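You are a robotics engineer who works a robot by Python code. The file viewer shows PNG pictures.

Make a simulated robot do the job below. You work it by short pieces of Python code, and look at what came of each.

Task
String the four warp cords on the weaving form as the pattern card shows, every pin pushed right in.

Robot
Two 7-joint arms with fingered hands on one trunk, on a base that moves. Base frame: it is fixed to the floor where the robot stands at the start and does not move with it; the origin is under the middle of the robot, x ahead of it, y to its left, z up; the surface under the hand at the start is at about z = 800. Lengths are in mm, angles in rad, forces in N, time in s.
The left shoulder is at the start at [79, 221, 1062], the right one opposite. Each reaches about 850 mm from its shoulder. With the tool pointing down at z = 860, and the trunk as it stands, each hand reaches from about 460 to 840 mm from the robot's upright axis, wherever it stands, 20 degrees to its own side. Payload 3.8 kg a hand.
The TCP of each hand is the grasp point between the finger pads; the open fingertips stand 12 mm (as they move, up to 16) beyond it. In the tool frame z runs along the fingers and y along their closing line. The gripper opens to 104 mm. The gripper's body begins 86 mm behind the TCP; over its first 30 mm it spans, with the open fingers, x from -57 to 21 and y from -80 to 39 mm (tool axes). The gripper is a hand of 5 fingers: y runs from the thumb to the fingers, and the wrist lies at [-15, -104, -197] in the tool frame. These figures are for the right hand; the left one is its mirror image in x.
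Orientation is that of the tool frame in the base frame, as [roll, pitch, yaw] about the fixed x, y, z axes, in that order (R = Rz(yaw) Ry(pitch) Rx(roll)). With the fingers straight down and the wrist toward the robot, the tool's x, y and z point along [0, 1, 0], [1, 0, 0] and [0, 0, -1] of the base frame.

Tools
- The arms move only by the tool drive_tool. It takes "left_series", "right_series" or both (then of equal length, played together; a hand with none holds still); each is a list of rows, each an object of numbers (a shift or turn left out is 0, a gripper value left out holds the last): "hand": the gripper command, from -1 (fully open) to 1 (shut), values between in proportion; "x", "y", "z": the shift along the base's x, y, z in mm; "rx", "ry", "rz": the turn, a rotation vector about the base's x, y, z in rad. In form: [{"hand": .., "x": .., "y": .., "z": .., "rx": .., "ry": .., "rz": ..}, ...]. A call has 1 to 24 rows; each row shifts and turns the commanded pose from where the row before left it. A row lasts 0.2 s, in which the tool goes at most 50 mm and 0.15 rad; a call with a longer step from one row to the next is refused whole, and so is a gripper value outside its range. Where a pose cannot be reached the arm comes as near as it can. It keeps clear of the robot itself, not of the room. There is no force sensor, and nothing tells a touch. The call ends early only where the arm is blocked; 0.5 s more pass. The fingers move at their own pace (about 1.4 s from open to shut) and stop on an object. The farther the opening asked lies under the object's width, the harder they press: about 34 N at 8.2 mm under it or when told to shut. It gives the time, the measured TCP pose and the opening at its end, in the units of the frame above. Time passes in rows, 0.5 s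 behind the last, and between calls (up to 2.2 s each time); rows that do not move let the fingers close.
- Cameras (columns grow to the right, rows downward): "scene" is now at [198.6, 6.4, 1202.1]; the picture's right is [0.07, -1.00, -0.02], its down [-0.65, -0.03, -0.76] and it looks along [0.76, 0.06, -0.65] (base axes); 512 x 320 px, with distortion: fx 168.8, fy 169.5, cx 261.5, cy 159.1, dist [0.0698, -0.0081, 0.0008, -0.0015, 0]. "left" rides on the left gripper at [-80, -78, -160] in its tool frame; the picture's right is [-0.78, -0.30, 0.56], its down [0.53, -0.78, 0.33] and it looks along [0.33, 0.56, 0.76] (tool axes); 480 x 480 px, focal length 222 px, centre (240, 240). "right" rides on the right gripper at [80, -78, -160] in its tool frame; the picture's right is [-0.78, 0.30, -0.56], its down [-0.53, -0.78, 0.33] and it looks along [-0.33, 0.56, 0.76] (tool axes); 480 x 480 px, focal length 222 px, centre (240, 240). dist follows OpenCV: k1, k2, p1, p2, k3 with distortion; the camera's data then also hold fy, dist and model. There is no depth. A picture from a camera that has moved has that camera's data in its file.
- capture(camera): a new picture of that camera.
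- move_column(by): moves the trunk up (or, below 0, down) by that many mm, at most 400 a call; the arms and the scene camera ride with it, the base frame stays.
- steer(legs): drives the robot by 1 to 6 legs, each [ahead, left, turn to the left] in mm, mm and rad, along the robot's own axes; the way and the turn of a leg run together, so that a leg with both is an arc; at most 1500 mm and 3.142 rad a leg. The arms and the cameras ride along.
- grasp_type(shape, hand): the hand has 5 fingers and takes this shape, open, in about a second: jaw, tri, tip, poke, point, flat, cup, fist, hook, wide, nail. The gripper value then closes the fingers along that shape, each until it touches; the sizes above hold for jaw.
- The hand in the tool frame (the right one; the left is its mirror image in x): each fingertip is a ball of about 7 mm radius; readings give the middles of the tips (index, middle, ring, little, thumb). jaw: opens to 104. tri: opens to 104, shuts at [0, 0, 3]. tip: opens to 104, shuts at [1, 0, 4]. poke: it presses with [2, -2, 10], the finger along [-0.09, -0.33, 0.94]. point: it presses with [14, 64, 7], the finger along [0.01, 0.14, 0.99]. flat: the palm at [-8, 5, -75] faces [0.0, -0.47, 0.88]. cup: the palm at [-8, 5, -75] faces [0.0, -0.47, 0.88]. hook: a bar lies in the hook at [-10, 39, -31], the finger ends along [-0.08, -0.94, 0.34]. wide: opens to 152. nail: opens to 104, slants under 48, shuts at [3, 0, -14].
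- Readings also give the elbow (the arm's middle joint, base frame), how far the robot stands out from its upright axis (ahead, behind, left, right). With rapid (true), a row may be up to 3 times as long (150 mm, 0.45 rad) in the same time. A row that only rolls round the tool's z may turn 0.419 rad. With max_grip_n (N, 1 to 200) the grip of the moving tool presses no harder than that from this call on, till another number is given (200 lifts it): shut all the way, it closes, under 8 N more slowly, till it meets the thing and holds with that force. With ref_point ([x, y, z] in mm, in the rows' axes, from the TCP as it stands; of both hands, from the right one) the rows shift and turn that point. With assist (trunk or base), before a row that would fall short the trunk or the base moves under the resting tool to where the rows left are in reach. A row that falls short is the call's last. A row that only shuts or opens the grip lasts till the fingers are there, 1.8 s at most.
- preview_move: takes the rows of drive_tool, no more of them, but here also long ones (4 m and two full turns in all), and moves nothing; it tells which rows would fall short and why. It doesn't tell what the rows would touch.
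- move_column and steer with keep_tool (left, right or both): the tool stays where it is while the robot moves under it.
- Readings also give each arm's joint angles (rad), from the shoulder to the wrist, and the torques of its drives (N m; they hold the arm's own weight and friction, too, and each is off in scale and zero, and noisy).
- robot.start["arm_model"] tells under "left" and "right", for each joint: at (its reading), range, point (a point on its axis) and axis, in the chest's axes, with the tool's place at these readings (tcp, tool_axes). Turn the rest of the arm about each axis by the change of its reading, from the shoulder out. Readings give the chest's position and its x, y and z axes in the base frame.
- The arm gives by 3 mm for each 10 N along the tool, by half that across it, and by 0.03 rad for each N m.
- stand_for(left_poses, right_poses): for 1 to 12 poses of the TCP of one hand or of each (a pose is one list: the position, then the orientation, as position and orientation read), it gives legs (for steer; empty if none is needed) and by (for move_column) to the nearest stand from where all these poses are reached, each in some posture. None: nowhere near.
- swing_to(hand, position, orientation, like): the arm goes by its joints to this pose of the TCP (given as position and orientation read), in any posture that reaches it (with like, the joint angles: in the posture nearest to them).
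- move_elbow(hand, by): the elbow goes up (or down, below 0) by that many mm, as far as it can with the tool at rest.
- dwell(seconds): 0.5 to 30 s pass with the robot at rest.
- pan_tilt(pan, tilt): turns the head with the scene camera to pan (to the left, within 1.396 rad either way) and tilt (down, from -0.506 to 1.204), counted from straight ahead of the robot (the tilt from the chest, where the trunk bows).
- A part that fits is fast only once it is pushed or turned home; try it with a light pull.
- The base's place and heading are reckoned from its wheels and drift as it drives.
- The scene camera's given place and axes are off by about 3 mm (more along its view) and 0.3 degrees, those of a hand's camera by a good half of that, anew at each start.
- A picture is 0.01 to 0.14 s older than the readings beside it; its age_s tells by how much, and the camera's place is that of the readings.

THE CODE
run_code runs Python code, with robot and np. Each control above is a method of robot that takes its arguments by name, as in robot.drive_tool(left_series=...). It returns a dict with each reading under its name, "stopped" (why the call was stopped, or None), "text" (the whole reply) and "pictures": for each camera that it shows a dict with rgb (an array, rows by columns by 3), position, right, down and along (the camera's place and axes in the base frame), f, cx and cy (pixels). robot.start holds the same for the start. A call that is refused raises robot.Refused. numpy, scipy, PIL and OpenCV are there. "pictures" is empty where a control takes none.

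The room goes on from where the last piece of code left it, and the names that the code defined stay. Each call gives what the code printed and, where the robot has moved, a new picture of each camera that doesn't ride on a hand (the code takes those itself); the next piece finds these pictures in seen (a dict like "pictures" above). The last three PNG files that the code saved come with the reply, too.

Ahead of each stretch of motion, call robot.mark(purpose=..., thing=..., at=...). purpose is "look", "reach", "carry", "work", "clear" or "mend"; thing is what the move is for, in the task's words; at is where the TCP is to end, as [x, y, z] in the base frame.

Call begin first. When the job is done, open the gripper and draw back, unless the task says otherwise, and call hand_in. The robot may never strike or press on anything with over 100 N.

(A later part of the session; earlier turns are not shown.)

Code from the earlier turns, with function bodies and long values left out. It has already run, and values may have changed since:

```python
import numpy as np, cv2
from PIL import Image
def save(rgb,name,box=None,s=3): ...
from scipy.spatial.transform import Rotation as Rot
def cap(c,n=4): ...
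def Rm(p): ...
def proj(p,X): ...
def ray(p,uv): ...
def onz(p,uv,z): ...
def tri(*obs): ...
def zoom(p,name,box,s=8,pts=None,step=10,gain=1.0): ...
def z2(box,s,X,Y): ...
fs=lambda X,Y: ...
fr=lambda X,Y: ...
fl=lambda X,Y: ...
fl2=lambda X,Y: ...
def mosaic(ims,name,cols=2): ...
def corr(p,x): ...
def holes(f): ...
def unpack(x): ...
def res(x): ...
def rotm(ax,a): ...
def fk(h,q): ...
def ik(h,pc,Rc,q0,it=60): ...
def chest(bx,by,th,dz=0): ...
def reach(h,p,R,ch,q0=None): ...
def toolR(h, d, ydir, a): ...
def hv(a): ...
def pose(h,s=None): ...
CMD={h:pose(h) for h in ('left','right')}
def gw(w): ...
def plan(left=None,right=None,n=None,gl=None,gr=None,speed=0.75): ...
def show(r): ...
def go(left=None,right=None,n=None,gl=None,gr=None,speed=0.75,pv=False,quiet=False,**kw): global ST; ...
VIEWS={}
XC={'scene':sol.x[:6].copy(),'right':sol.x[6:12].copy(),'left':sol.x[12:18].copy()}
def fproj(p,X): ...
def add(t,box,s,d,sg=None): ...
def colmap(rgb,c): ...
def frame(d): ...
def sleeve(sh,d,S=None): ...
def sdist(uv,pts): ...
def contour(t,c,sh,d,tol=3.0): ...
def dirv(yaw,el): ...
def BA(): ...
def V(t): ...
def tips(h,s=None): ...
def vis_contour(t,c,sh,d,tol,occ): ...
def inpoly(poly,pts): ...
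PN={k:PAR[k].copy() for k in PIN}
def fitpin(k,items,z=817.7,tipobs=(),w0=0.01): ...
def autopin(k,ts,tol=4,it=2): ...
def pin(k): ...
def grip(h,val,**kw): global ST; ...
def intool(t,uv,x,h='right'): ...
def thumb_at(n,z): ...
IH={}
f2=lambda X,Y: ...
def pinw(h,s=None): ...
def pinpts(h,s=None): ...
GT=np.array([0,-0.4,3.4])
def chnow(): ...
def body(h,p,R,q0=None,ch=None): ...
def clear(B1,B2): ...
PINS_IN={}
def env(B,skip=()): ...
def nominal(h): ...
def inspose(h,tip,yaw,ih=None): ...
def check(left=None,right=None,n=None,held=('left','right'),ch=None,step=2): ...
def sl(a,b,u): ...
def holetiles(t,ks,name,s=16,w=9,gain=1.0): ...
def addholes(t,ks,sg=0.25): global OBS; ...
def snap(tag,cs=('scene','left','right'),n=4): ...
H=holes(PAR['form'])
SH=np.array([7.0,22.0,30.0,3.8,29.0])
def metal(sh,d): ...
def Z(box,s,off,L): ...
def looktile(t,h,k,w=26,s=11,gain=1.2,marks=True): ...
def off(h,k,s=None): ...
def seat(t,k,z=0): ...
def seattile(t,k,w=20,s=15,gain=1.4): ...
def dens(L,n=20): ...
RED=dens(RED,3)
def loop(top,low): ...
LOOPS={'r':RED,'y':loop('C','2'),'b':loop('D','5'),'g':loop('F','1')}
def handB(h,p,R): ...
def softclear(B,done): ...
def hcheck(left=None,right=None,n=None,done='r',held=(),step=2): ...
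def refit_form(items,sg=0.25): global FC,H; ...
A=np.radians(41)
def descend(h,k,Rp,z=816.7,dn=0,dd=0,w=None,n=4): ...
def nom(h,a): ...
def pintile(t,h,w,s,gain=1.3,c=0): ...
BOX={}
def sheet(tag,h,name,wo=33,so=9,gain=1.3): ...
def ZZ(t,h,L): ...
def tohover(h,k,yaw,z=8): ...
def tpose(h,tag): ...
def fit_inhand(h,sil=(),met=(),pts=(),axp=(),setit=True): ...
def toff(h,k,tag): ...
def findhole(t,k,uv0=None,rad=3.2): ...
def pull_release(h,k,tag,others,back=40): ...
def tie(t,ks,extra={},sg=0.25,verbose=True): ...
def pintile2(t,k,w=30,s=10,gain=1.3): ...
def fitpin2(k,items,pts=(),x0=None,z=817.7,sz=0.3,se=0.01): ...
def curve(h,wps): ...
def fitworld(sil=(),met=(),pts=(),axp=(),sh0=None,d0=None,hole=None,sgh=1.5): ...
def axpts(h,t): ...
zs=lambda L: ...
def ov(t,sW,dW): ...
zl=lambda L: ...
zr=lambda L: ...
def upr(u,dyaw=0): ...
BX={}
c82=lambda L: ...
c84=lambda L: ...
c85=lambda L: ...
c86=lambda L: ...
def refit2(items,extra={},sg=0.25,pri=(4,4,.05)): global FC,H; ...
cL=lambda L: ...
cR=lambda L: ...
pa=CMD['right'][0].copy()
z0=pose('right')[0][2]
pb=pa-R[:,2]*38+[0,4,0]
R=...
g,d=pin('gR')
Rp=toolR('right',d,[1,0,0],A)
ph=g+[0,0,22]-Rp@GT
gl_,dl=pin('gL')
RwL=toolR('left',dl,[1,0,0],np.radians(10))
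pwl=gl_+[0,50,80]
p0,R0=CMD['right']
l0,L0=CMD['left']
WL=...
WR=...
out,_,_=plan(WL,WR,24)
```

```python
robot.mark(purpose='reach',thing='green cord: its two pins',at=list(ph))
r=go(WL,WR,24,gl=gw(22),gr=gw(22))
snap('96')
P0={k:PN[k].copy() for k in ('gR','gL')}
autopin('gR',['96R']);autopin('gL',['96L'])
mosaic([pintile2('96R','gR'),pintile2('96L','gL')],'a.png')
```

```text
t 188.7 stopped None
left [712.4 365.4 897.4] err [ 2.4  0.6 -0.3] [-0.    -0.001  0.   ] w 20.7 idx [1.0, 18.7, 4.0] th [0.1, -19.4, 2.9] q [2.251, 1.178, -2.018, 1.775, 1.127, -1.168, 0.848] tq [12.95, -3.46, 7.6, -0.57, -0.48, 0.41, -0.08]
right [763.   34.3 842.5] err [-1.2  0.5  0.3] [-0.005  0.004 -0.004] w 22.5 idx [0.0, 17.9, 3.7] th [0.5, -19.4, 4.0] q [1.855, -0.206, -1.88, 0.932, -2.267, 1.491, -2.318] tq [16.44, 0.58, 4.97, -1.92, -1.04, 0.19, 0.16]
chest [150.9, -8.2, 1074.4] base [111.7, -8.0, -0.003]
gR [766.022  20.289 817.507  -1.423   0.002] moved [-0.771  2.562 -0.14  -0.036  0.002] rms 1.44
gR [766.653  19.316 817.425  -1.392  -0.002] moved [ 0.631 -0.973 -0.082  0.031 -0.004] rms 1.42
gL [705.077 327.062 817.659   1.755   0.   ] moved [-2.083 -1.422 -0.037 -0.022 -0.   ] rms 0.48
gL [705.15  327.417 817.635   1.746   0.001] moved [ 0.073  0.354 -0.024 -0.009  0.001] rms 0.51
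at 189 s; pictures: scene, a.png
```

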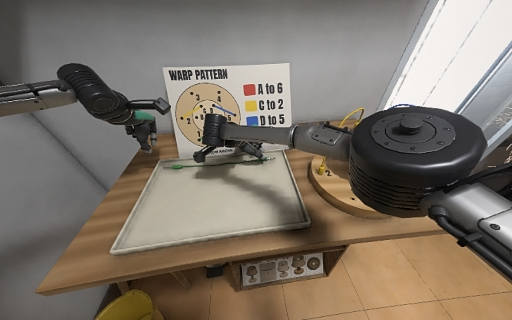

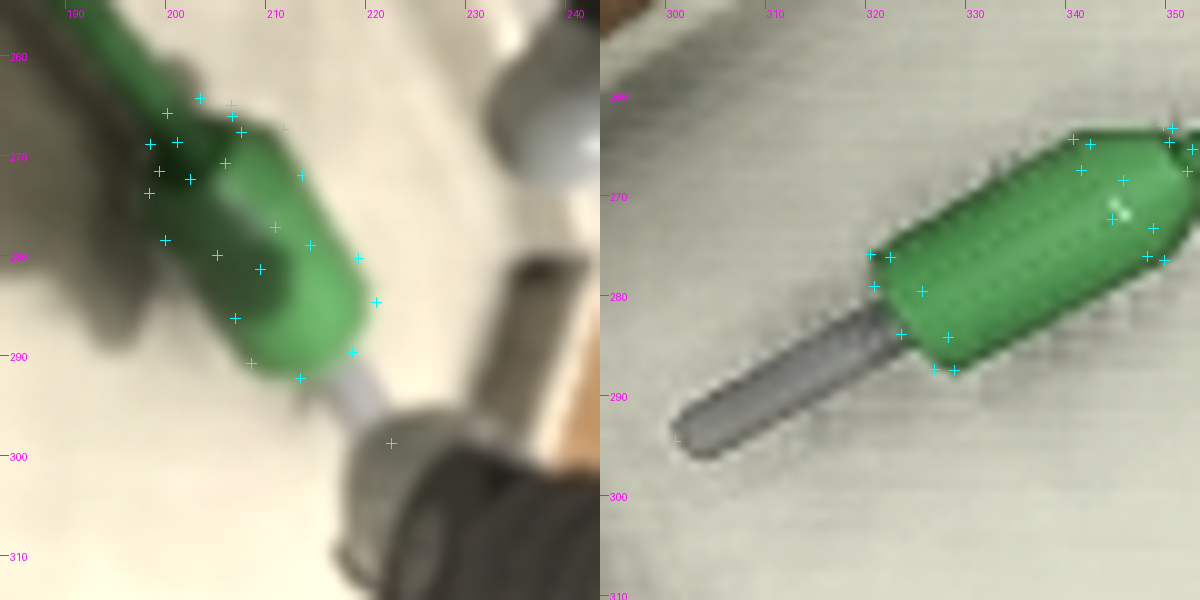

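```python
c=fproj(V('96R'),PN['gR'][:3])[0];b=(int(c[0]-30),int(c[1]-30));print(b)
q=np.array(Z(b,10,(0,0),[(240,120),(275,133),(305,180),(335,225),(362,272),(370,310),(350,355),(300,380),(255,375),(225,345),(190,295),(160,245)]))
fitpin('gR',[('96R',q)])
g,d=pin('gR');Rp=toolR('right',d,[1,0,0],A)
robot.mark(purpose='reach',thing='green cord: right pin',at=list(g))
descend('right','gR',Rp,z=817.0,dd=-0.5)
snap('97',('right',))
pintile2('97R','gR',w=36,s=10,gain=1.6).save('a.png')
```

```text
(184, 255)
gR [765.34   20.396 817.691  -1.384  -0.   ] moved [-1.314  1.08   0.266  0.008  0.001] rms 0.19
t 189.9 stopped None
left [712.3 365.3 897.8] err [2.3 0.5 0.1] [-0.    -0.001  0.   ] w 20.7 idx [1.0, 18.7, 4.0] th [0.1, -19.4, 2.9] q [2.255, 1.18, -2.016, 1.775, 1.129, -1.169, 0.846] tq [12.56, -4.03, 7.45, -0.71, -0.51, 0.41, -0.07]
right [765.2  34.6 819.8] err [ 1.4 -1.8  0.2] [-0.005  0.004 -0.006] w 22.5 idx [0.0, 17.9, 3.7] th [0.5, -19.4, 4.0] q [1.756, -0.209, -1.801, 0.897, -2.4, 1.503, -2.337] tq [15.82, -0.09, 4.96, -1.29, -1.13, 0.1, 0.18]
chest [153.3, -8.7, 1073.8] base [111.7, -8.0, -0.003]
tips z [816.93  816.559] n [ 20.371 -16.93 ] along [2.561 2.165]
at 190 s; pictures: scene, a.png
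```

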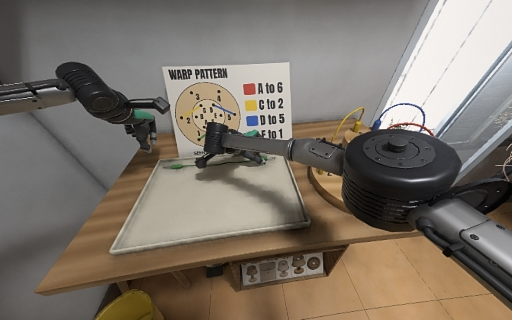

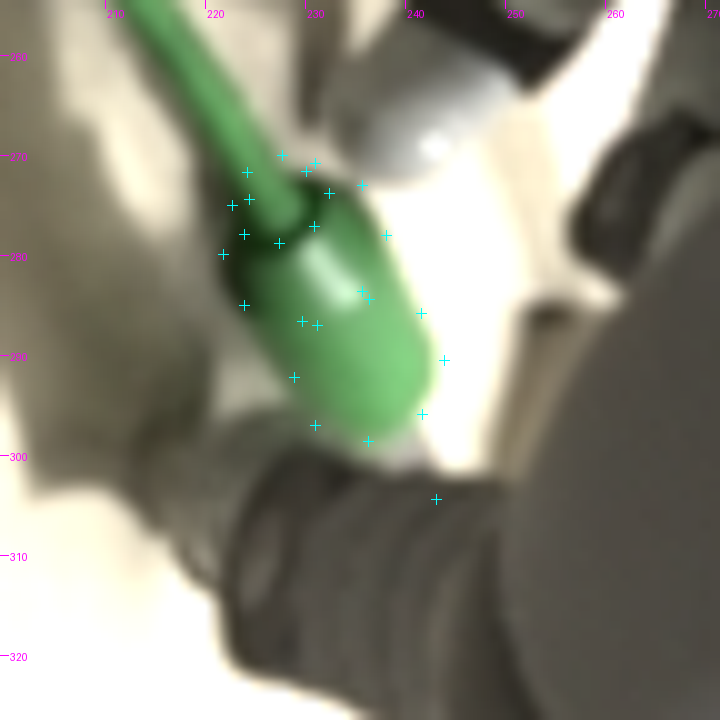

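```python
p,R=CMD['right']
r=go(right=[(p+[-1.0,0.8,0.3],R)],n=2,gr=gw(14),max_grip_n=15,quiet=True);r=grip('right',1)
snap('98',('right',))
def pinchline(t,h):
    P_,R_=pose(h,VIEWS[t]['state']);c0=corr(VIEWS[t],XC[h]);return fproj(c0,[P_+R_@np.array([0.3 if h=='right' else 0,y,3.4]) for y in np.linspace(-18,18,7)])
mosaic([zoom(VIEWS[t],None,(207,257,257,307),14,gain=g_,pts=pinchline(t,'right')) for t,g_ in (('98R',1.7),('91R',1.2))],'a.png')
gl_,dl=pin('gL');back=PN['gL'][:3]-dl*32
Rr=toolR('right',-dl,[1,0,0],np.radians(-20));pr=back-dl*240;pr[2]=870
p0,R0=CMD['right'];IH['right']=nom('right',41)
WR=[(p0+[0,3,22],R0),((p0+pr)/2+[0,5,20],sl(R0,Rr,.4)),(pr,Rr)]
hcheck(None,WR,done='rby',held=('right',));print(robot.preview_move(**plan(None,WR)[0])['text'][:200])
```

```text
t 192.6 stopped None
left [710.4 365.4 896.8] err [ 0.4  0.6 -0.9] [-0.    -0.001  0.   ] w 20.7 idx [1.0, 18.7, 4.0] th [0.1, -19.4, 2.9] q [2.258, 1.182, -2.014, 1.777, 1.131, -1.173, 0.845] tq [12.28, -3.98, 7.6, -0.67, -0.54, 0.46, -0.04]
right [764.4  37.  820.3] err [ 1.6 -0.2  0.4] [-0.003 -0.    -0.006] w 12.0 idx [1.6, 11.8, 3.5] th [-0.3, -12.2, 1.6] q [1.744, -0.204, -1.77, 0.904, -2.433, 1.517, -2.346] tq [13.97, -0.02, 4.4, -1.6, -0.74, 0.13, 0.15]
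chest [151.1, -7.9, 1071.9] base [111.7, -8.0, -0.003]
 0 | l [710. 365. 898.] m0.66 (63, 'ttip', 'table') (371, 'cam', 'y') | r [763.  39. 835.] m0.16 (0, 'ttip', 'table') (152, 'fore', 'y') (49, 'cam', 'wrist') 
 2 | l [710. 365. 898.] m0.65 (63, 'ttip', 'table') (371, 'cam', 'y') | r [761.  46. 856.] m0.25 (18, 'pin', 'table') (146, 'fore', 'y') (57, 'cam', 'wrist') 
 4 | l [710. 365. 898.] m0.65 (63, 'ttip', 'table') (371, 'cam', 'y') | r [758.  53. 864.] m0.38 (18, 'pin', 'table') (135, 'fore', 'r') (45, 'cam', 'cam') 
 6 | l [710. 365. 898.] m0.65 (63, 'ttip', 'table') (371, 'cam', 'y') | r [756.  56. 867.] m0.52 (12, 'pin', 'table') (112, 'fore', 'r') (61, 'cam', 'cam') 
 8 | l [710. 365. 898.] m0.65 (63, 'ttip', 'table') (371, 'cam', 'y') | r [754.  59. 869.] m0.65 (8, 'pin', 'table') (88, 'fore', 'r') (92, 'cam', 'cam') 
10 | l [710. 365. 898.] m0.65 (63, 'ttip', 'table') (371, 'cam', 'y') | r [753.  60. 870.] m0.75 (4, 'pin', 'table') (71, 'fore', 'r') (125, 'cam', 'cam') 
11 | l [710. 365. 898.] m0.65 (63, 'ttip', 'table') (371, 'cam', 'y') | r [753.  60. 870.] m0.77 (3, 'pin', 'table') (68, 'fore', 'r') (132, 'cam', 'cam') 
every row is in reach
right fingertips at the last pose, as now bent (base frame): [[766.0, 63.0, 867.0], [756.0, 30.0, 923.0], [759.0, 12.0, 923.0], [759.0, 0.0, 925.0], [742.0, 58.0, 869.0]]
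at 193 s; pictures: scene, a.png
```

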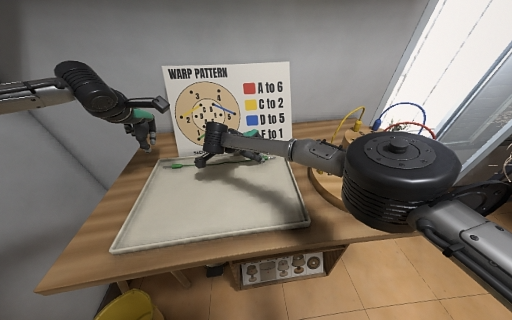

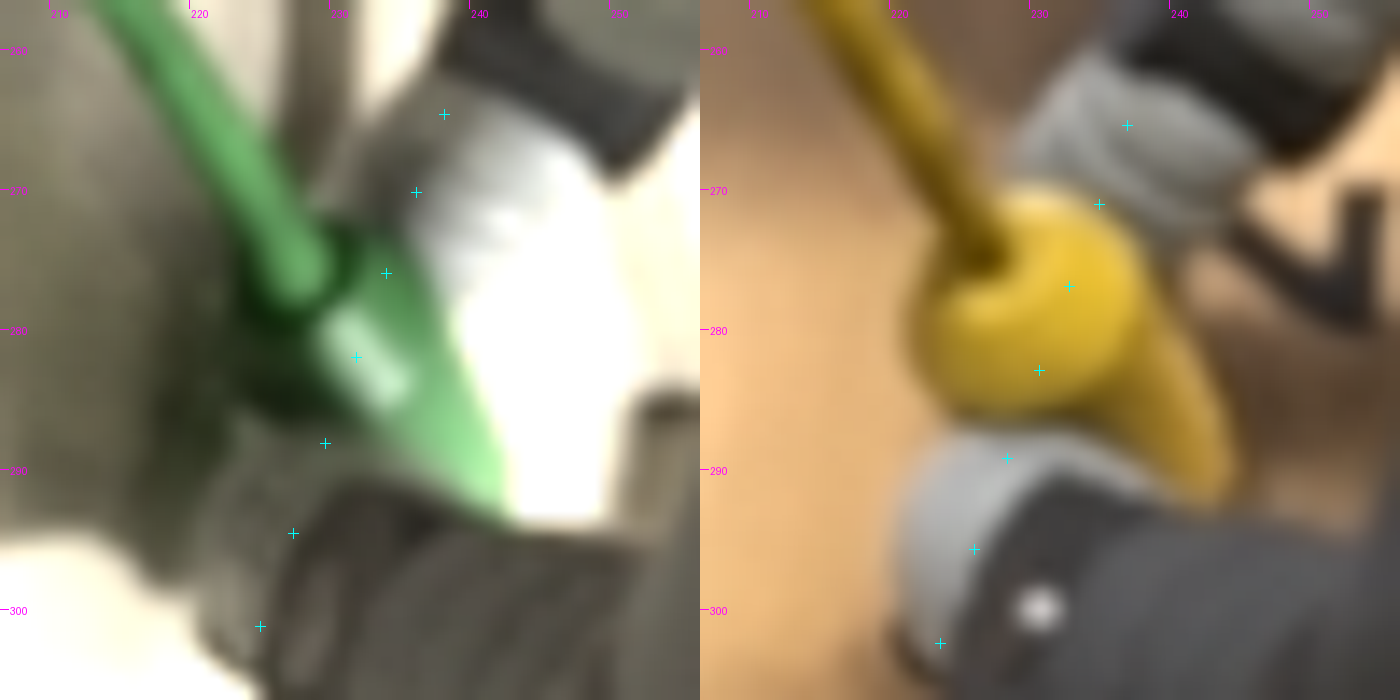

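```python
robot.mark(purpose='carry',thing='green cord: lift right pin',at=list(pr))
r=go(None,WR,max_grip_n=17)
snap('99')
autopin('gL',['99L'])
mosaic([zoom(VIEWS['99R'],None,(207,257,257,307),12,gain=1.6,pts=pinchline('99R','right')),pintile('99S','right',15,20,1.1),pintile2('99L','gL'),pintile2('99S','gL',w=15,s=20)],'a.png')
```

```text
t 195.4 stopped None
left [710.6 365.4 896.7] err [ 0.6  0.6 -1. ] [-0.    -0.001  0.   ] w 20.7 idx [1.0, 18.7, 4.0] th [0.1, -19.4, 2.9] q [2.253, 1.18, -2.016, 1.775, 1.129, -1.169, 0.846] tq [12.29, -4.31, 7.49, -0.63, -0.52, 0.43, -0.07]
right [754.6  59.2 868.6] err [ 2.1 -0.4 -1.4] [ 0.002 -0.     0.005] w 12.2 idx [4.8, 10.5, 3.2] th [1.9, -11.5, 1.9] q [1.566, 0.339, -1.274, 1.4, -2.135, 1.07, -2.149] tq [16.4, -0.65, 8.23, 1.88, -0.42, -0.78, 0.12]
chest [151.3, -8.5, 1074.5] base [111.7, -8.0, -0.003]
gL [704.637 323.135 817.677   1.673   0.   ] moved [-0.513 -4.282  0.043 -0.073 -0.001] rms 0.24
gL [704.532 323.457 817.649   1.679   0.001] moved [-0.105  0.322 -0.028  0.006  0.001] rms 0.39
at 196 s; pictures: scene, a.png
```

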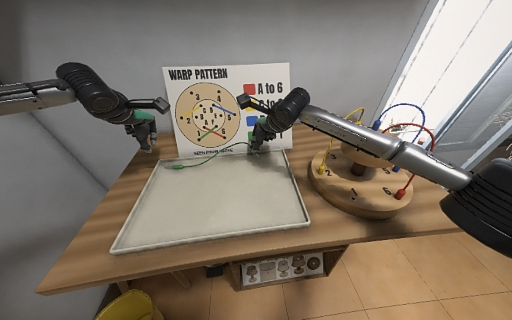

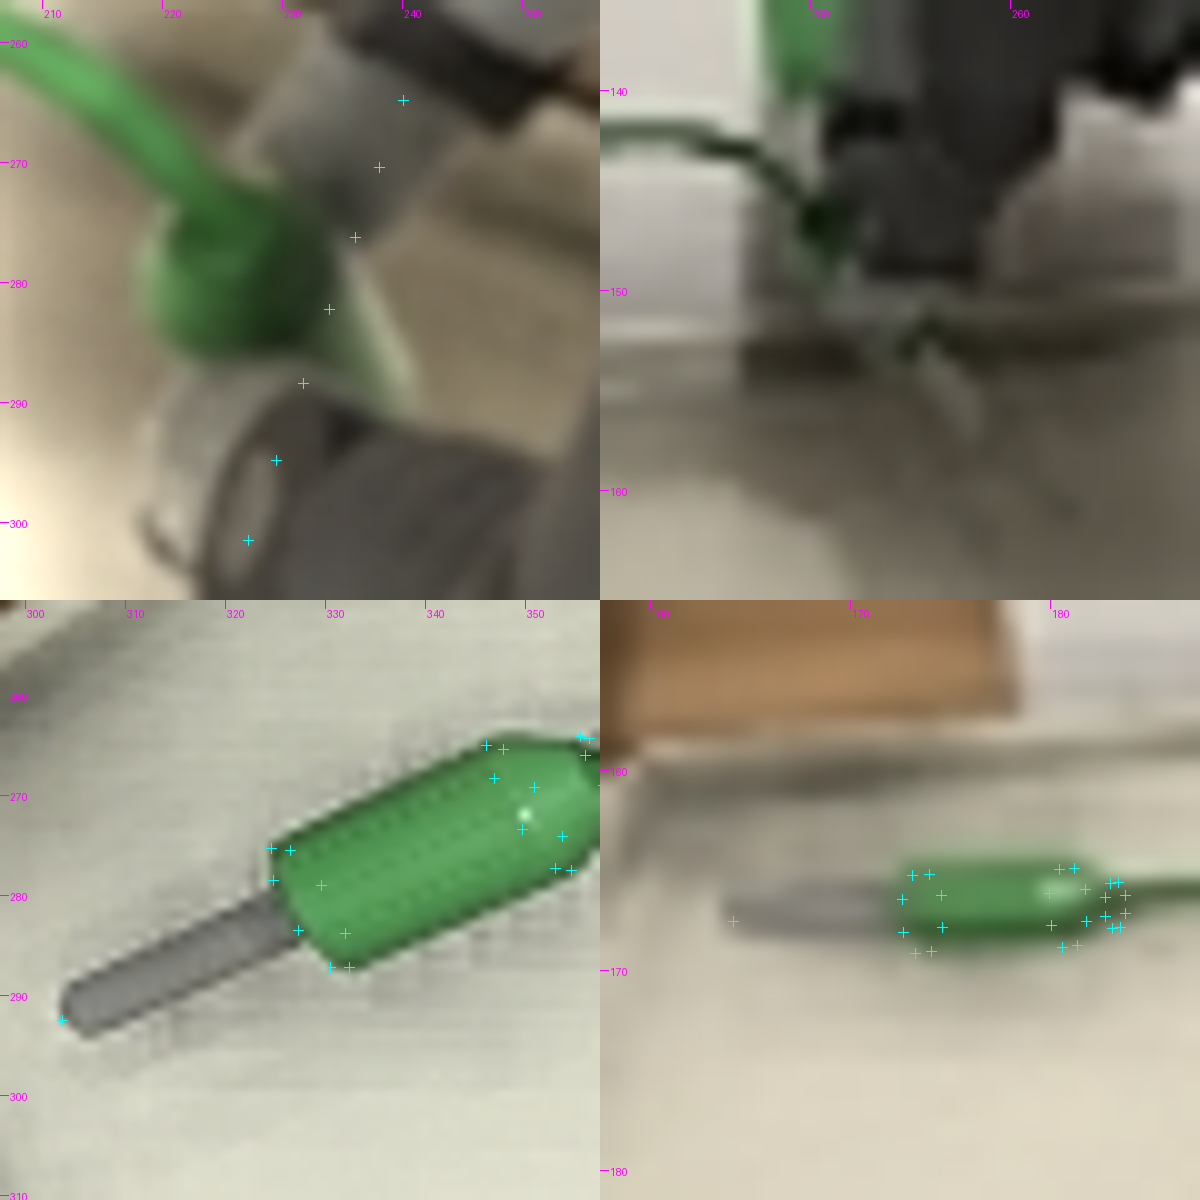

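```python
gl_,dl=pin('gL');RpL=toolR('left',dl,[1,0,0],A);phl=gl_+[0,0,20]-RpL@GT
pl0,L0=CMD['left']
WL=[(pl0*.5+phl*.5+[0,3,6],sl(L0,RpL,.55)),(phl,RpL)]
hcheck(WL,None,done='rby',held=('right',),step=1)
txt=robot.preview_move(**plan(WL,None)[0])['text'];print(txt[:100])
if 'every row is in reach' in txt:
    robot.mark(purpose='reach',thing='green cord: left pin',at=list(gl_))
    r=go(WL,None)
    snap('100')
    c=fproj(V('100L'),PN['gL'][:3])[0];BX['100L']=(int(c[0]-24),int(c[1]-28));c=fproj(V('100S'),PN['gL'][:3])[0];BX['100S']=(int(c[0]-15),int(c[1]-15))
    b=BX['100L'];b2=BX['100S'];dd=dirv(*PN['gL'][3:])
    mosaic([zoom(VIEWS['100L'],None,(b[0],b[1],b[0]+48,b[1]+48),14,gain=1.9,pts=fproj(V('100L'),[PN['gL'][:3]+dd*u for u in (-31,0,SH[4])])),zoom(VIEWS['100S'],None,(b2[0],b2[1],b2[0]+30,b2[1]+30),22,gain=1.4,pts=fproj(V('100S'),[PN['gL'][:3]+dd*u for u in (-31,0,SH[4])]))],'a.png');print(b,b2)
```

```text
0 | l [710. 361. 895.] m0.63 (60, 'ttip', 'table') (358, 'cam', 'y') | r [753.  60. 870.] m0.77 (3, 'pin', 'table') (68, 'fore', 'r') (122, 'cam', 'cam') 
 1 | l [709. 352. 887.] m0.57 (53, 'ttip', 'table') (334, 'cam', 'y') | r [753.  60. 870.] m0.77 (3, 'pin', 'table') (68, 'fore', 'r') (103, 'cam', 'cam') 
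 2 | l [709. 342. 878.] m0.51 (43, 'ttip', 'table') (309, 'cam', 'y') | r [753.  60. 870.] m0.77 (3, 'pin', 'table') (68, 'fore', 'r') (91, 'cam', 'cam') 
 3 | l [708. 330. 865.] m0.45 (31, 'ttip', 'table') (286, 'cam', 'y') | r [753.  60. 870.] m0.77 (3, 'pin', 'table') (68, 'fore', 'r') (89, 'cam', 'cam') 
 4 | l [707. 315. 849.] m0.39 (15, 'ttip', 'table') (263, 'cam', 'y') | r [753.  60. 870.] m0.77 (3, 'pin', 'table') (68, 'fore', 'r') (75, 'wrist', 'cam') 
 5 | l [707. 307. 840.] m0.35 (6, 'ttip', 'table') (251, 'cam', 'y') | r [753.  60. 870.] m0.77 (3, 'pin', 'table') (68, 'fore', 'r') (67, 'wrist', 'cam') 
every row is in reach
left fingertips at the last pose, as now bent (base frame): [[726.0, 313.0, 83
t 197.2 stopped None
left [707.2 307.3 838.4] err [ 0.5 -0.1 -1.8] [ 0.002 -0.003  0.003] w 20.7 idx [1.0, 18.7, 4.0] th [0.1, -19.4, 2.9] q [2.121, 0.785, -2.157, 1.798, 0.801, -1.466, 1.025] tq [14.76, -1.01, 6.55, -1.0, -0.84, -0.4, -0.01]
right [754.7  59.3 868.7] err [ 2.2 -0.3 -1.3] [ 0.002 -0.     0.005] w 12.3 idx [4.8, 10.5, 3.2] th [4.1, -12.6, 3.0] q [1.56, 0.337, -1.276, 1.396, -2.136, 1.065, -2.149] tq [16.16, -0.73, 7.92, 1.58, -0.43, -0.75, 0.07]
chest [151.8, -8.9, 1076.4] base [111.7, -8.0, -0.003]
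(237, 256) (158, 152)
at 198 s; pictures: scene, a.png
```

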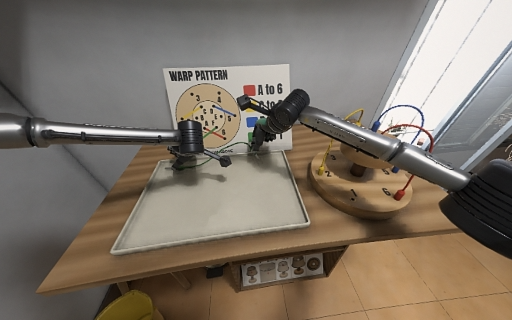

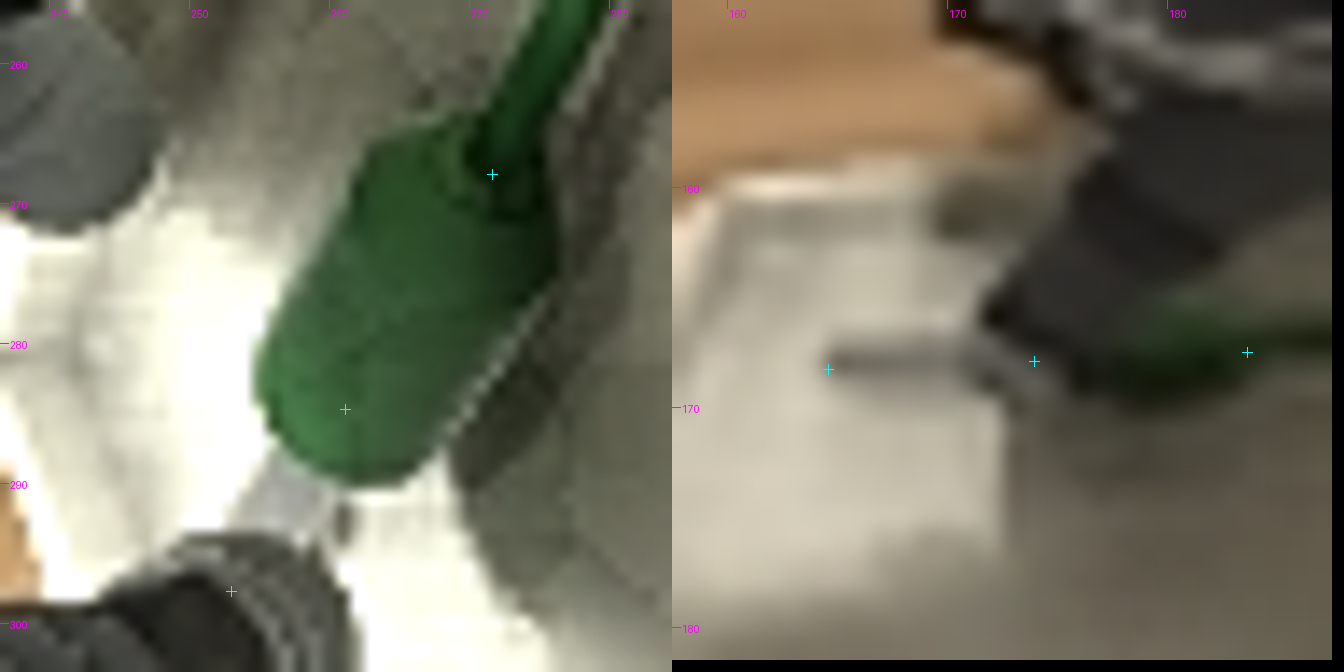

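```python
zl=lambda L:Z(BX['100L'],14,(0,0),L)
q=np.array(zl([(440,118),(375,140),(345,200),(300,280),(262,350),(256,400),(290,455),(365,490),(420,470),(470,400),(520,330),(558,270),(555,200)]))
old=PN['gL'].copy()
fitpin2('gL',[('100L',q)],[('100L',-31,np.array(zl([(492,165)])[0]))],se=0.1)
el=PN['gL'][4];PN['gL'][:3]=(PN['gL'][:3]*2+old[:3])/3;PN['gL'][3]=(PN['gL'][3]+old[3])/2;PN['gL'][4]=0
gl_,dl=pin('gL');RpL=toolR('left',dl,[1,0,0],A)
descend('left','gL',RpL,z=817.9,dd=-1)
snap('101',('left',))
mosaic([zoom(VIEWS[t],None,(222,258,272,308),14,gain=g_,pts=pinchline(t,'left')) for t,g_ in (('101L',1.9),('80L',1.2))],'a.png')
```

```text
gL [704.878 321.684 817.708   1.67   -0.021] [ 0.  -0.2  0.1  0.9 -0.2 -0.1 -0.   0.1 -0.1  0.2 -0.  -0.1  0.1  0.3 -0.1  0.  -0.3]
t 198.8 stopped None
left [707.1 305.4 820. ] err [ 0.7  0.2 -0.5] [-0.003 -0.003  0.004] w 20.6 idx [0.2, 18.4, 3.7] th [0.1, -19.4, 2.9] q [2.098, 0.775, -2.168, 1.792, 0.782, -1.454, 1.054] tq [14.96, -0.61, 6.24, -0.72, -0.84, -0.26, -0.02]
right [754.8  59.4 868.9] err [ 2.3 -0.2 -1.1] [0.004 0.    0.005] w 11.1 idx [4.8, 10.5, 3.2] th [2.5, -11.8, 3.0] q [1.569, 0.339, -1.272, 1.403, -2.135, 1.073, -2.147] tq [16.24, -0.57, 7.83, 1.36, -0.45, -0.71, 0.06]
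chest [152.7, -8.5, 1073.3] base [111.7, -8.0, -0.003]
tips z [817.38  817.817] n [ 18.976 -18.823] along [-0.379 -1.139]
at 199 s; pictures: scene, a.png
```

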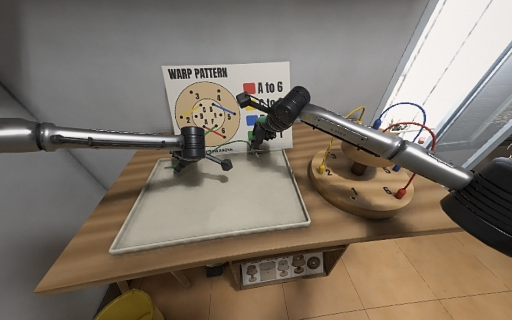

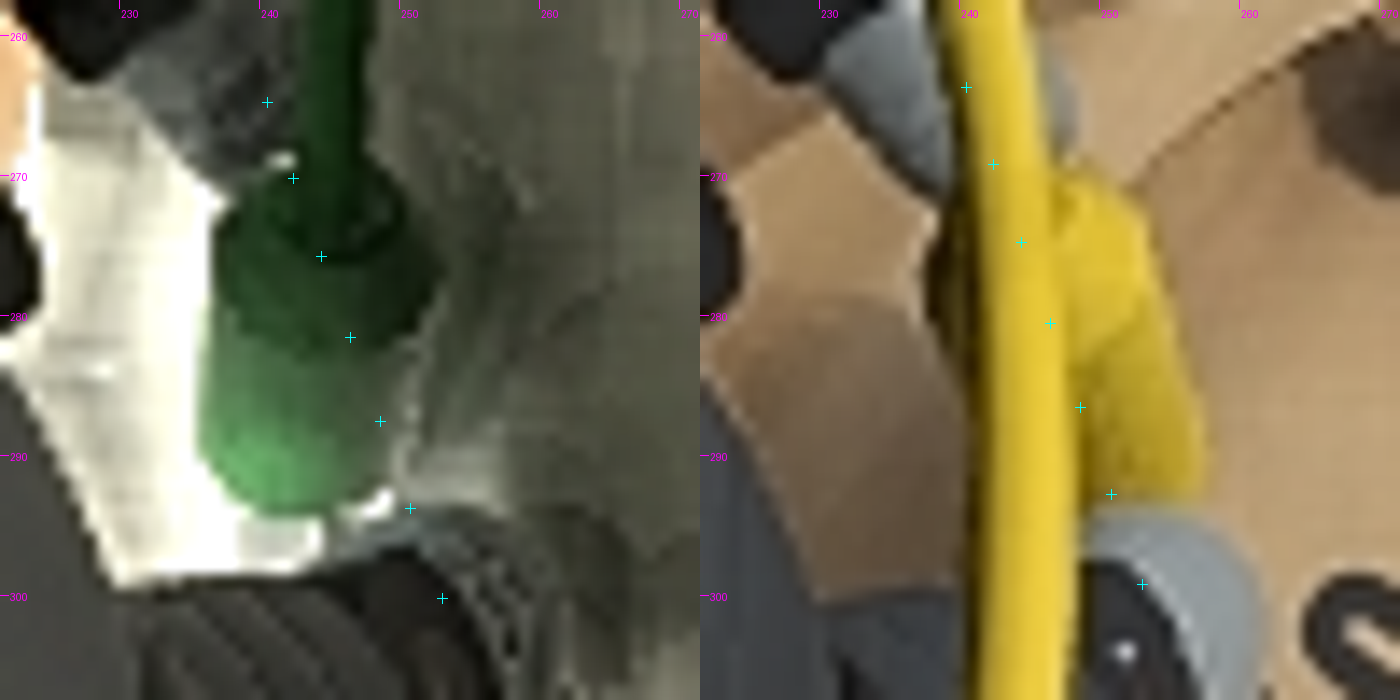

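```python
p,R=CMD['left']
r=go(left=[(p+[0,0,2.6],R)],n=2,gl=gw(17),max_grip_n=15)
snap('102',('left',))
mosaic([zoom(VIEWS[t],None,(222,258,272,308),14,gain=g_,pts=pinchline(t,'left')) for t,g_ in (('102L',1.9),('69L',1.9))],'a.png')
```

```text
t 199.7 stopped None
left [708.4 304.5 822.3] err [ 2.  -0.7 -0.8] [-0.    -0.001  0.004] w 16.7 idx [-0.8, 12.0, 2.7] th [0.4, -11.5, 1.7] q [2.101, 0.775, -2.166, 1.791, 0.785, -1.456, 1.051] tq [14.99, -0.91, 6.44, -1.0, -0.76, -0.37, -0.05]
right [754.7  59.2 868.7] err [ 2.2 -0.4 -1.3] [0.004 0.    0.005] w 11.1 idx [4.8, 10.5, 3.2] th [2.5, -11.8, 3.0] q [1.567, 0.339, -1.272, 1.403, -2.135, 1.073, -2.147] tq [16.29, -0.74, 7.73, 1.61, -0.46, -0.69, 0.13]
chest [152.6, -8.5, 1073.4] base [111.7, -8.0, -0.003]
at 200 s; pictures: scene, a.png
```

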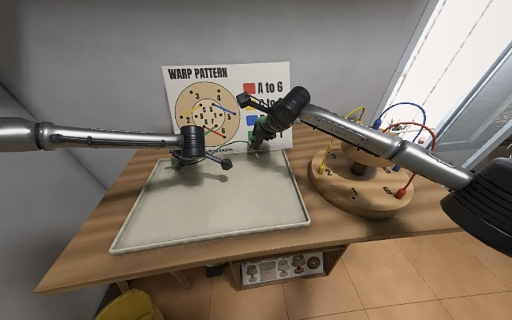

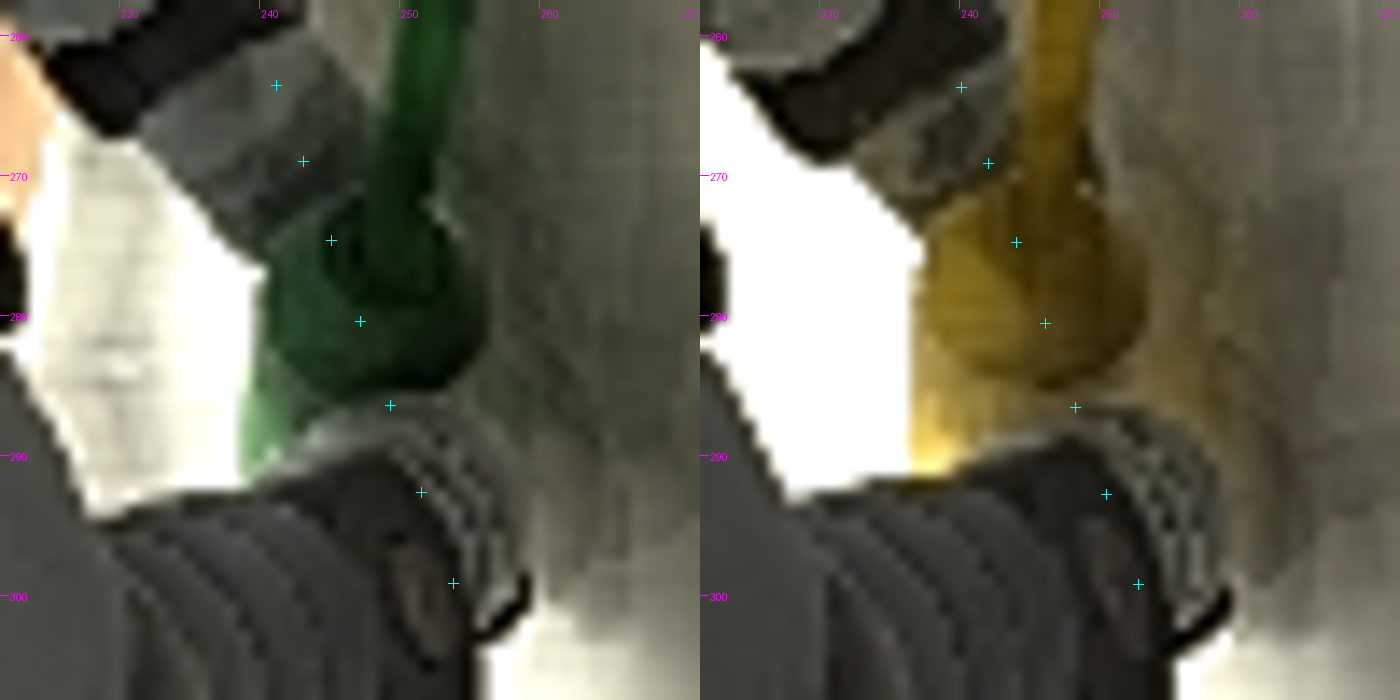

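```python
grip('left',1,max_grip_n=15)
snap('103',('left',))
zoom(VIEWS['103L'],'a.png',(222,258,272,308),12,gain=1.9,pts=pinchline('103L','left'))
IH['left']=nom('left',47)
pR,RR=inspose('right',H['F']+[3,-3,85],8);pL,RL=inspose('left',H['1']+[-4,28,62],-5)
p0,R0=CMD['right'];l0,L0=CMD['left']
Rm_=inspose('right',[0,0,0],0)[1];Lm=inspose('left',[0,0,0],0)[1]
print(pR,pL)
WR=[(p0+[0,0,12],sl(R0,Rm_,.05),2),([725,20,975],sl(R0,Rm_,.6),8),([680,-80,1075],Rm_,14),([660,-210,1092],sl(Rm_,RR,.6),20),(pR,RR,24)]
WL=[(l0+[0,-4,28],sl(L0,Lm,.03),2),([680,225,920],sl(L0,Lm,.45),8),([625,95,985],sl(L0,Lm,.85),14),([595,-75,975],Lm,20),(pL,RL,24)]
hcheck(WL,WR,24,done='rby',held=('left','right'),step=1)
print(robot.preview_move(**plan(WL,WR,24)[0])['text'][:300])
```

```text
t 200.4 stopped None
left [708.3 304.5 822.3] err [ 1.9 -0.7 -0.8] [-0.    -0.001  0.004] w 14.5 idx [-0.8, 12.0, 2.7] th [0.4, -11.5, 1.7] q [2.101, 0.775, -2.166, 1.791, 0.785, -1.456, 1.051] tq [14.73, -1.34, 6.5, -1.03, -0.75, -0.37, -0.06]
right [754.7  59.3 868.7] err [ 2.2 -0.3 -1.3] [0.004 0.    0.005] w 11.1 idx [4.8, 10.5, 3.2] th [2.5, -11.8, 3.0] q [1.569, 0.339, -1.272, 1.403, -2.135, 1.073, -2.147] tq [16.45, -0.65, 7.79, 1.64, -0.49, -0.66, 0.09]
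chest [152.6, -8.5, 1073.4] base [111.7, -8.0, -0.003]
[ 656.878 -287.111 1082.348] [ 591.021 -178.055  945.026]
 0 | l [706. 305. 829.] m0.37 (-7, 'pin', 'table') (249, 'cam', 'y') | r [753.  60. 872.] m0.77 (4, 'pin', 'table') (67, 'fore', 'r') (72, 'wrist', 'cam') span 231
 1 | l [706. 304. 840.] m0.37 (4, 'pin', 'table') (250, 'cam', 'y') | r [753.  60. 876.] m0.78 (9, 'pin', 'table') (67, 'fore', 'r') (71, 'wrist', 'cam') span 228
 2 | l [706. 300. 855.] m0.38 (17, 'pin', 'table') (251, 'cam', 'y') | r [752.  59. 884.] m0.79 (17, 'pin', 'table') (68, 'fore', 'r') (74, 'wrist', 'cam') span 224
 3 | l [704. 293. 868.] m0.43 (25, 'pin', 'table') (255, 'cam', 'y') | r [750.  57. 897.] m0.83 (28, 'pin', 'table') (69, 'fore', 'r') (90, 'cam', 'thbase') span 219
 4 | l [700. 281. 880.] m0.47 (33, 'pin', 'table') (259, 'cam', 'y') | r [746.  51. 913.] m0.87 (44, 'pin', 'table') (70, 'wrist', 'y') (94, 'cam', 'cam') span 215
 5 | l [695. 265. 893.] m0.51 (41, 'pin', 'table') (263, 'cam', 'y') | r [740.  43. 931.] m0.93 (62, 'pin', 'table') (64, 'wrist', 'y') (100, 'cam', 'cam') span 210
 6 | l [689. 248. 904.] m0.55 (49, 'pin', 'table') (269, 'cam', 'y') | r [734.  33. 951.] m0.88 (81, 'pin', 'table') (61, 'wrist', 'y') (110, 'cam', 'cam') span 206
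 7 | l [682. 230. 916.] m0.55 (58, 'pin', 'table') (277, 'cam', 'y') | r [727.  23. 970.] m0.83 (99, 'pin', 'table') (59, 'wrist', 'y') (122, 'cam', 'cam') span 202
 8 | l [675. 212. 929.] m0.52 (67, 'pin', 'table') (286, 'cam', 'y') | r [720.  12. 988.] m0.78 (112, 'fore', 'pinA') (55, 'wrist', 'y') (136, 'cam', 'cam') span 198
 9 | l [665. 191. 944.] m0.49 (80, 'pin', 'table') (295, 'cam', 'y') | r [ 712.   -3. 1010.] m0.74 (114, 'wrist', 'pinA') (56, 'wrist', 'y') (153, 'cam', 'cam') span 197
10 | l [654. 168. 960.] m0.45 (93, 'pin', 'table') (304, 'cam', 'y') | r [ 702.  -22. 1032.] m0.69 (111, 'palm', 'pinC') (54, 'palm', 'y') (172, 'cam', 'cam') span 197
11 | l [642. 143. 973.] m0.41 (104, 'pin', 'table') (280, 'itip', 'y') | r [ 693.  -42. 1052.] m0.65 (108, 'palm', 'pinC') (52, 'palm', 'y') (181, 'ipip', 'ttip') span 197
12 | l [632. 117. 982.] m0.37 (112, 'pin', 'table') (256, 'itip', 'y') | r [ 685.  -62. 1067.] m0.62 (102, 'litp', 'pinC') (49, 'litp', 'y') (178, 'idip', 'pin') span 197
13 | l [624.  91. 985.] m0.33 (114, 'pin', 'table') (231, 'itip', 'y') | r [ 679.  -83. 1076.] m0.60 (93, 'litp', 'pinC') (44, 'litp', 'y') (173, 'idip', 'pin') span 197
14 | l [617.  62. 984.] m0.30 (113, 'pin', 'table') (205, 'itip', 'y') | r [ 674. -105. 1081.] m0.60 (87, 'litp', 'pinC') (42, 'litp', 'y') (169, 'idip', 'pin') span 195
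15 | l [610.  32. 983.] m0.28 (112, 'pin', 'table') (178, 'itip', 'y') | r [ 670. -129. 1085.] m0.61 (85, 'litp', 'pinC') (46, 'pin', 'y') (164, 'itip', 'pin') span 193
16 | l [604.  -0. 981.] m0.28 (110, 'pin', 'table') (150, 'itip', 'y') | r [ 666. -153. 1088.] m0.63 (87, 'litp', 'pinC') (39, 'pin', 'y') (160, 'idip', 'pin') span 191
17 | l [599. -32. 979.] m0.28 (107, 'pin', 'table') (124, 'itip', 'y') | r [ 663. -178. 1091.] m0.66 (70, 'pin', 'pinA') (40, 'pin', 'y') (156, 'idip', 'pin') span 189
18 | l [596. -63. 976.] m0.30 (105, 'pin', 'table') (102, 'itip', 'y') | r [ 661. -201. 1092.] m0.67 (57, 'pin', 'pinA') (50, 'pin', 'y') (151, 'idip', 'pin') span 187
19 | l [594. -92. 972.] m0.34 (101, 'pin', 'table') (81, 'idip', 'y') | r [ 659. -223. 1092.] m0.60 (50, 'pin', 'pinA') (37, 'pin', 'r') (146, 'idip', 'pin') span 185
20 | l [ 593. -121.  966.] m0.39 (84, 'itip', 'top') (63, 'ipip', 'y') | r [ 658. -244. 1090.] m0.54 (48, 'pin', 'pinA') (25, 'pin', 'r') (142, 'idip', 'pin') span 184
21 | l [ 591. -148.  956.] m0.45 (62, 'itip', 'top') (48, 'ipip', 'y') | r [ 657. -265. 1087.] m0.47 (51, 'pin', 'pinA') (22, 'pin', 'r') (138, 'ipip', 'pin') span 184
22 | l [ 591. -169.  949.] m0.50 (46, 'idip', 'top') (44, 'ipip', 'y') | r [ 657. -280. 1084.] m0.42 (57, 'pin', 'pinA') (22, 'pin', 'r') (134, 'ipip', 'pin') span 184
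23 | l [ 591. -178.  945.] m0.53 (38, 'idip', 'top') (44, 'midp', 'y') | r [ 657. -287. 1082.] m0.40 (60, 'pin', 'pinA') (24, 'pin', 'r') (133, 'ipip', 'pin') span 184
every row is in reach
left fingertips at the last pose, as now bent (base frame): [[604.0, -181.0, 942.0], [592.0, -133.0, 980.0], [591.0, -115.0, 973.0], [591.0, -104.0, 970.0], [580.0, -178.0, 942.0]]
right fingertips at the last pose, as now bent (base frame): [[669.0, -281.0, 1084.0], [664.0, -3
at 200 s; pictures: scene, a.png
```

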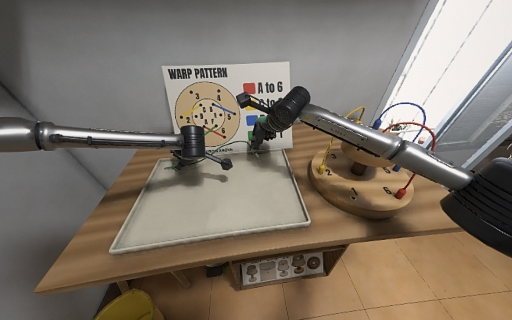

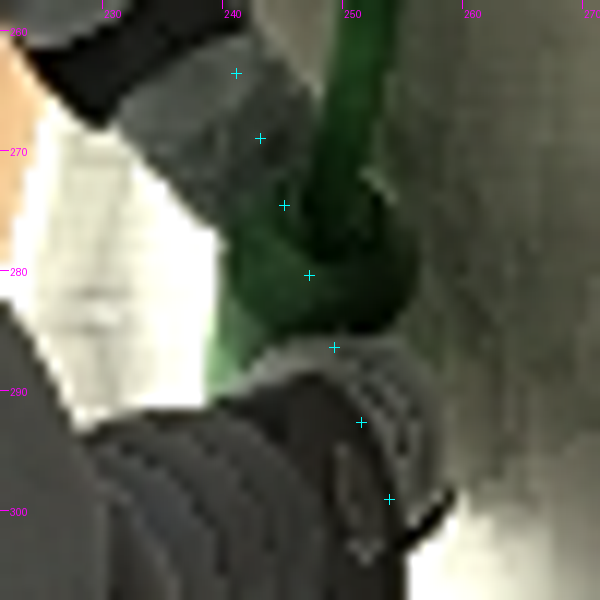

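```python
robot.mark(purpose='carry',thing='green cord: to holes F and 1',at=list(pR))
r=go(WL,WR,24,max_grip_n=18)
snap('104',n=6)
mosaic([Image.fromarray(VIEWS[t]['rgb'].astype(np.uint8)).resize((720,720),Image.BICUBIC) for t in ('104L','104R')],'a.png')
```

```text
t 205.7 stopped None
left [ 592.  -177.5  943.6] err [ 1.   0.6 -1.4] [-0.001 -0.002  0.002] w 15.3 idx [-0.8, 12.0, 2.7] th [0.4, -11.5, 1.7] q [2.009, 0.41, -1.707, 1.988, 0.885, -0.838, 2.112] tq [13.43, 1.45, 7.55, -0.4, -0.68, 0.43, -0.06]
right [ 659.7 -286.9 1082.9] err [2.8 0.2 0.6] [-0.001 -0.002  0.004] w 11.8 idx [1.0, 11.0, 3.1] th [0.3, -11.6, 1.6] q [1.311, 1.246, -0.545, 1.618, -1.127, 1.272, -2.651] tq [9.77, 5.58, 7.53, 0.45, 0.47, -0.75, 0.03]
chest [152.5, -8.7, 1073.8] base [111.7, -8.0, -0.003]
at 206 s; pictures: scene, a.png
```

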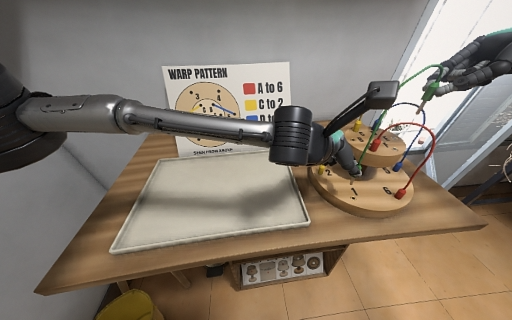

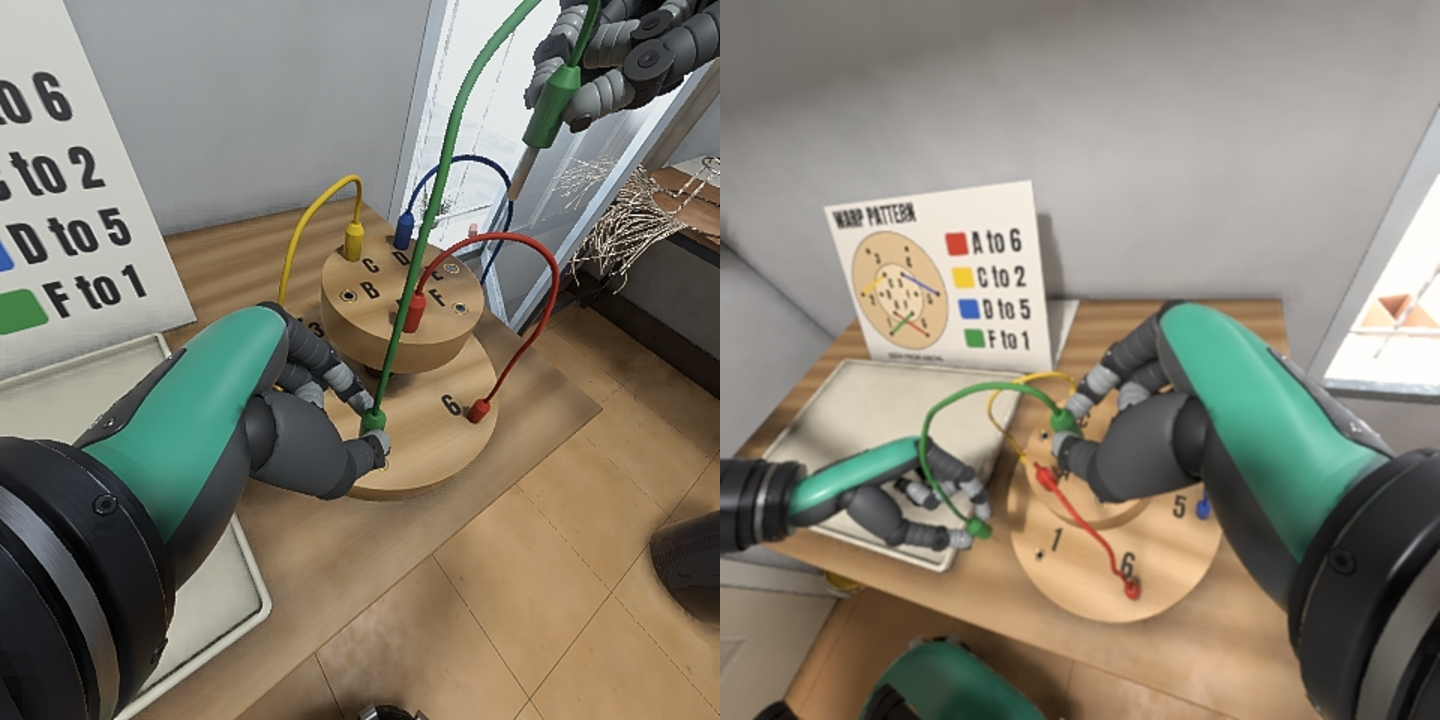

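```python
holetiles('104L',['B','E','F'],'b.png');holetiles('104R',['B','1'],'c.png')
ims=[pintile('104L','right',52,7,1.3,c=0),pintile('104S','right',24,15,1.1,c=0)]
mosaic(ims+[pintile('104R','right',18,16,1.4,c=-12),pintile('104R','left',24,15,1.4,c=0)],'a.png');print({k:BOX[k] for k in ('104Lr','104Sr','104Rr','104Rl')})
```

```text
{'104Lr': ((310, 37), 7), '104Sr': ((401, 73), 15), '104Rr': ((214, 264), 16), '104Rl': ((150, 326), 15)}
at 206 s; pictures: b.png, c.png, a.png
```

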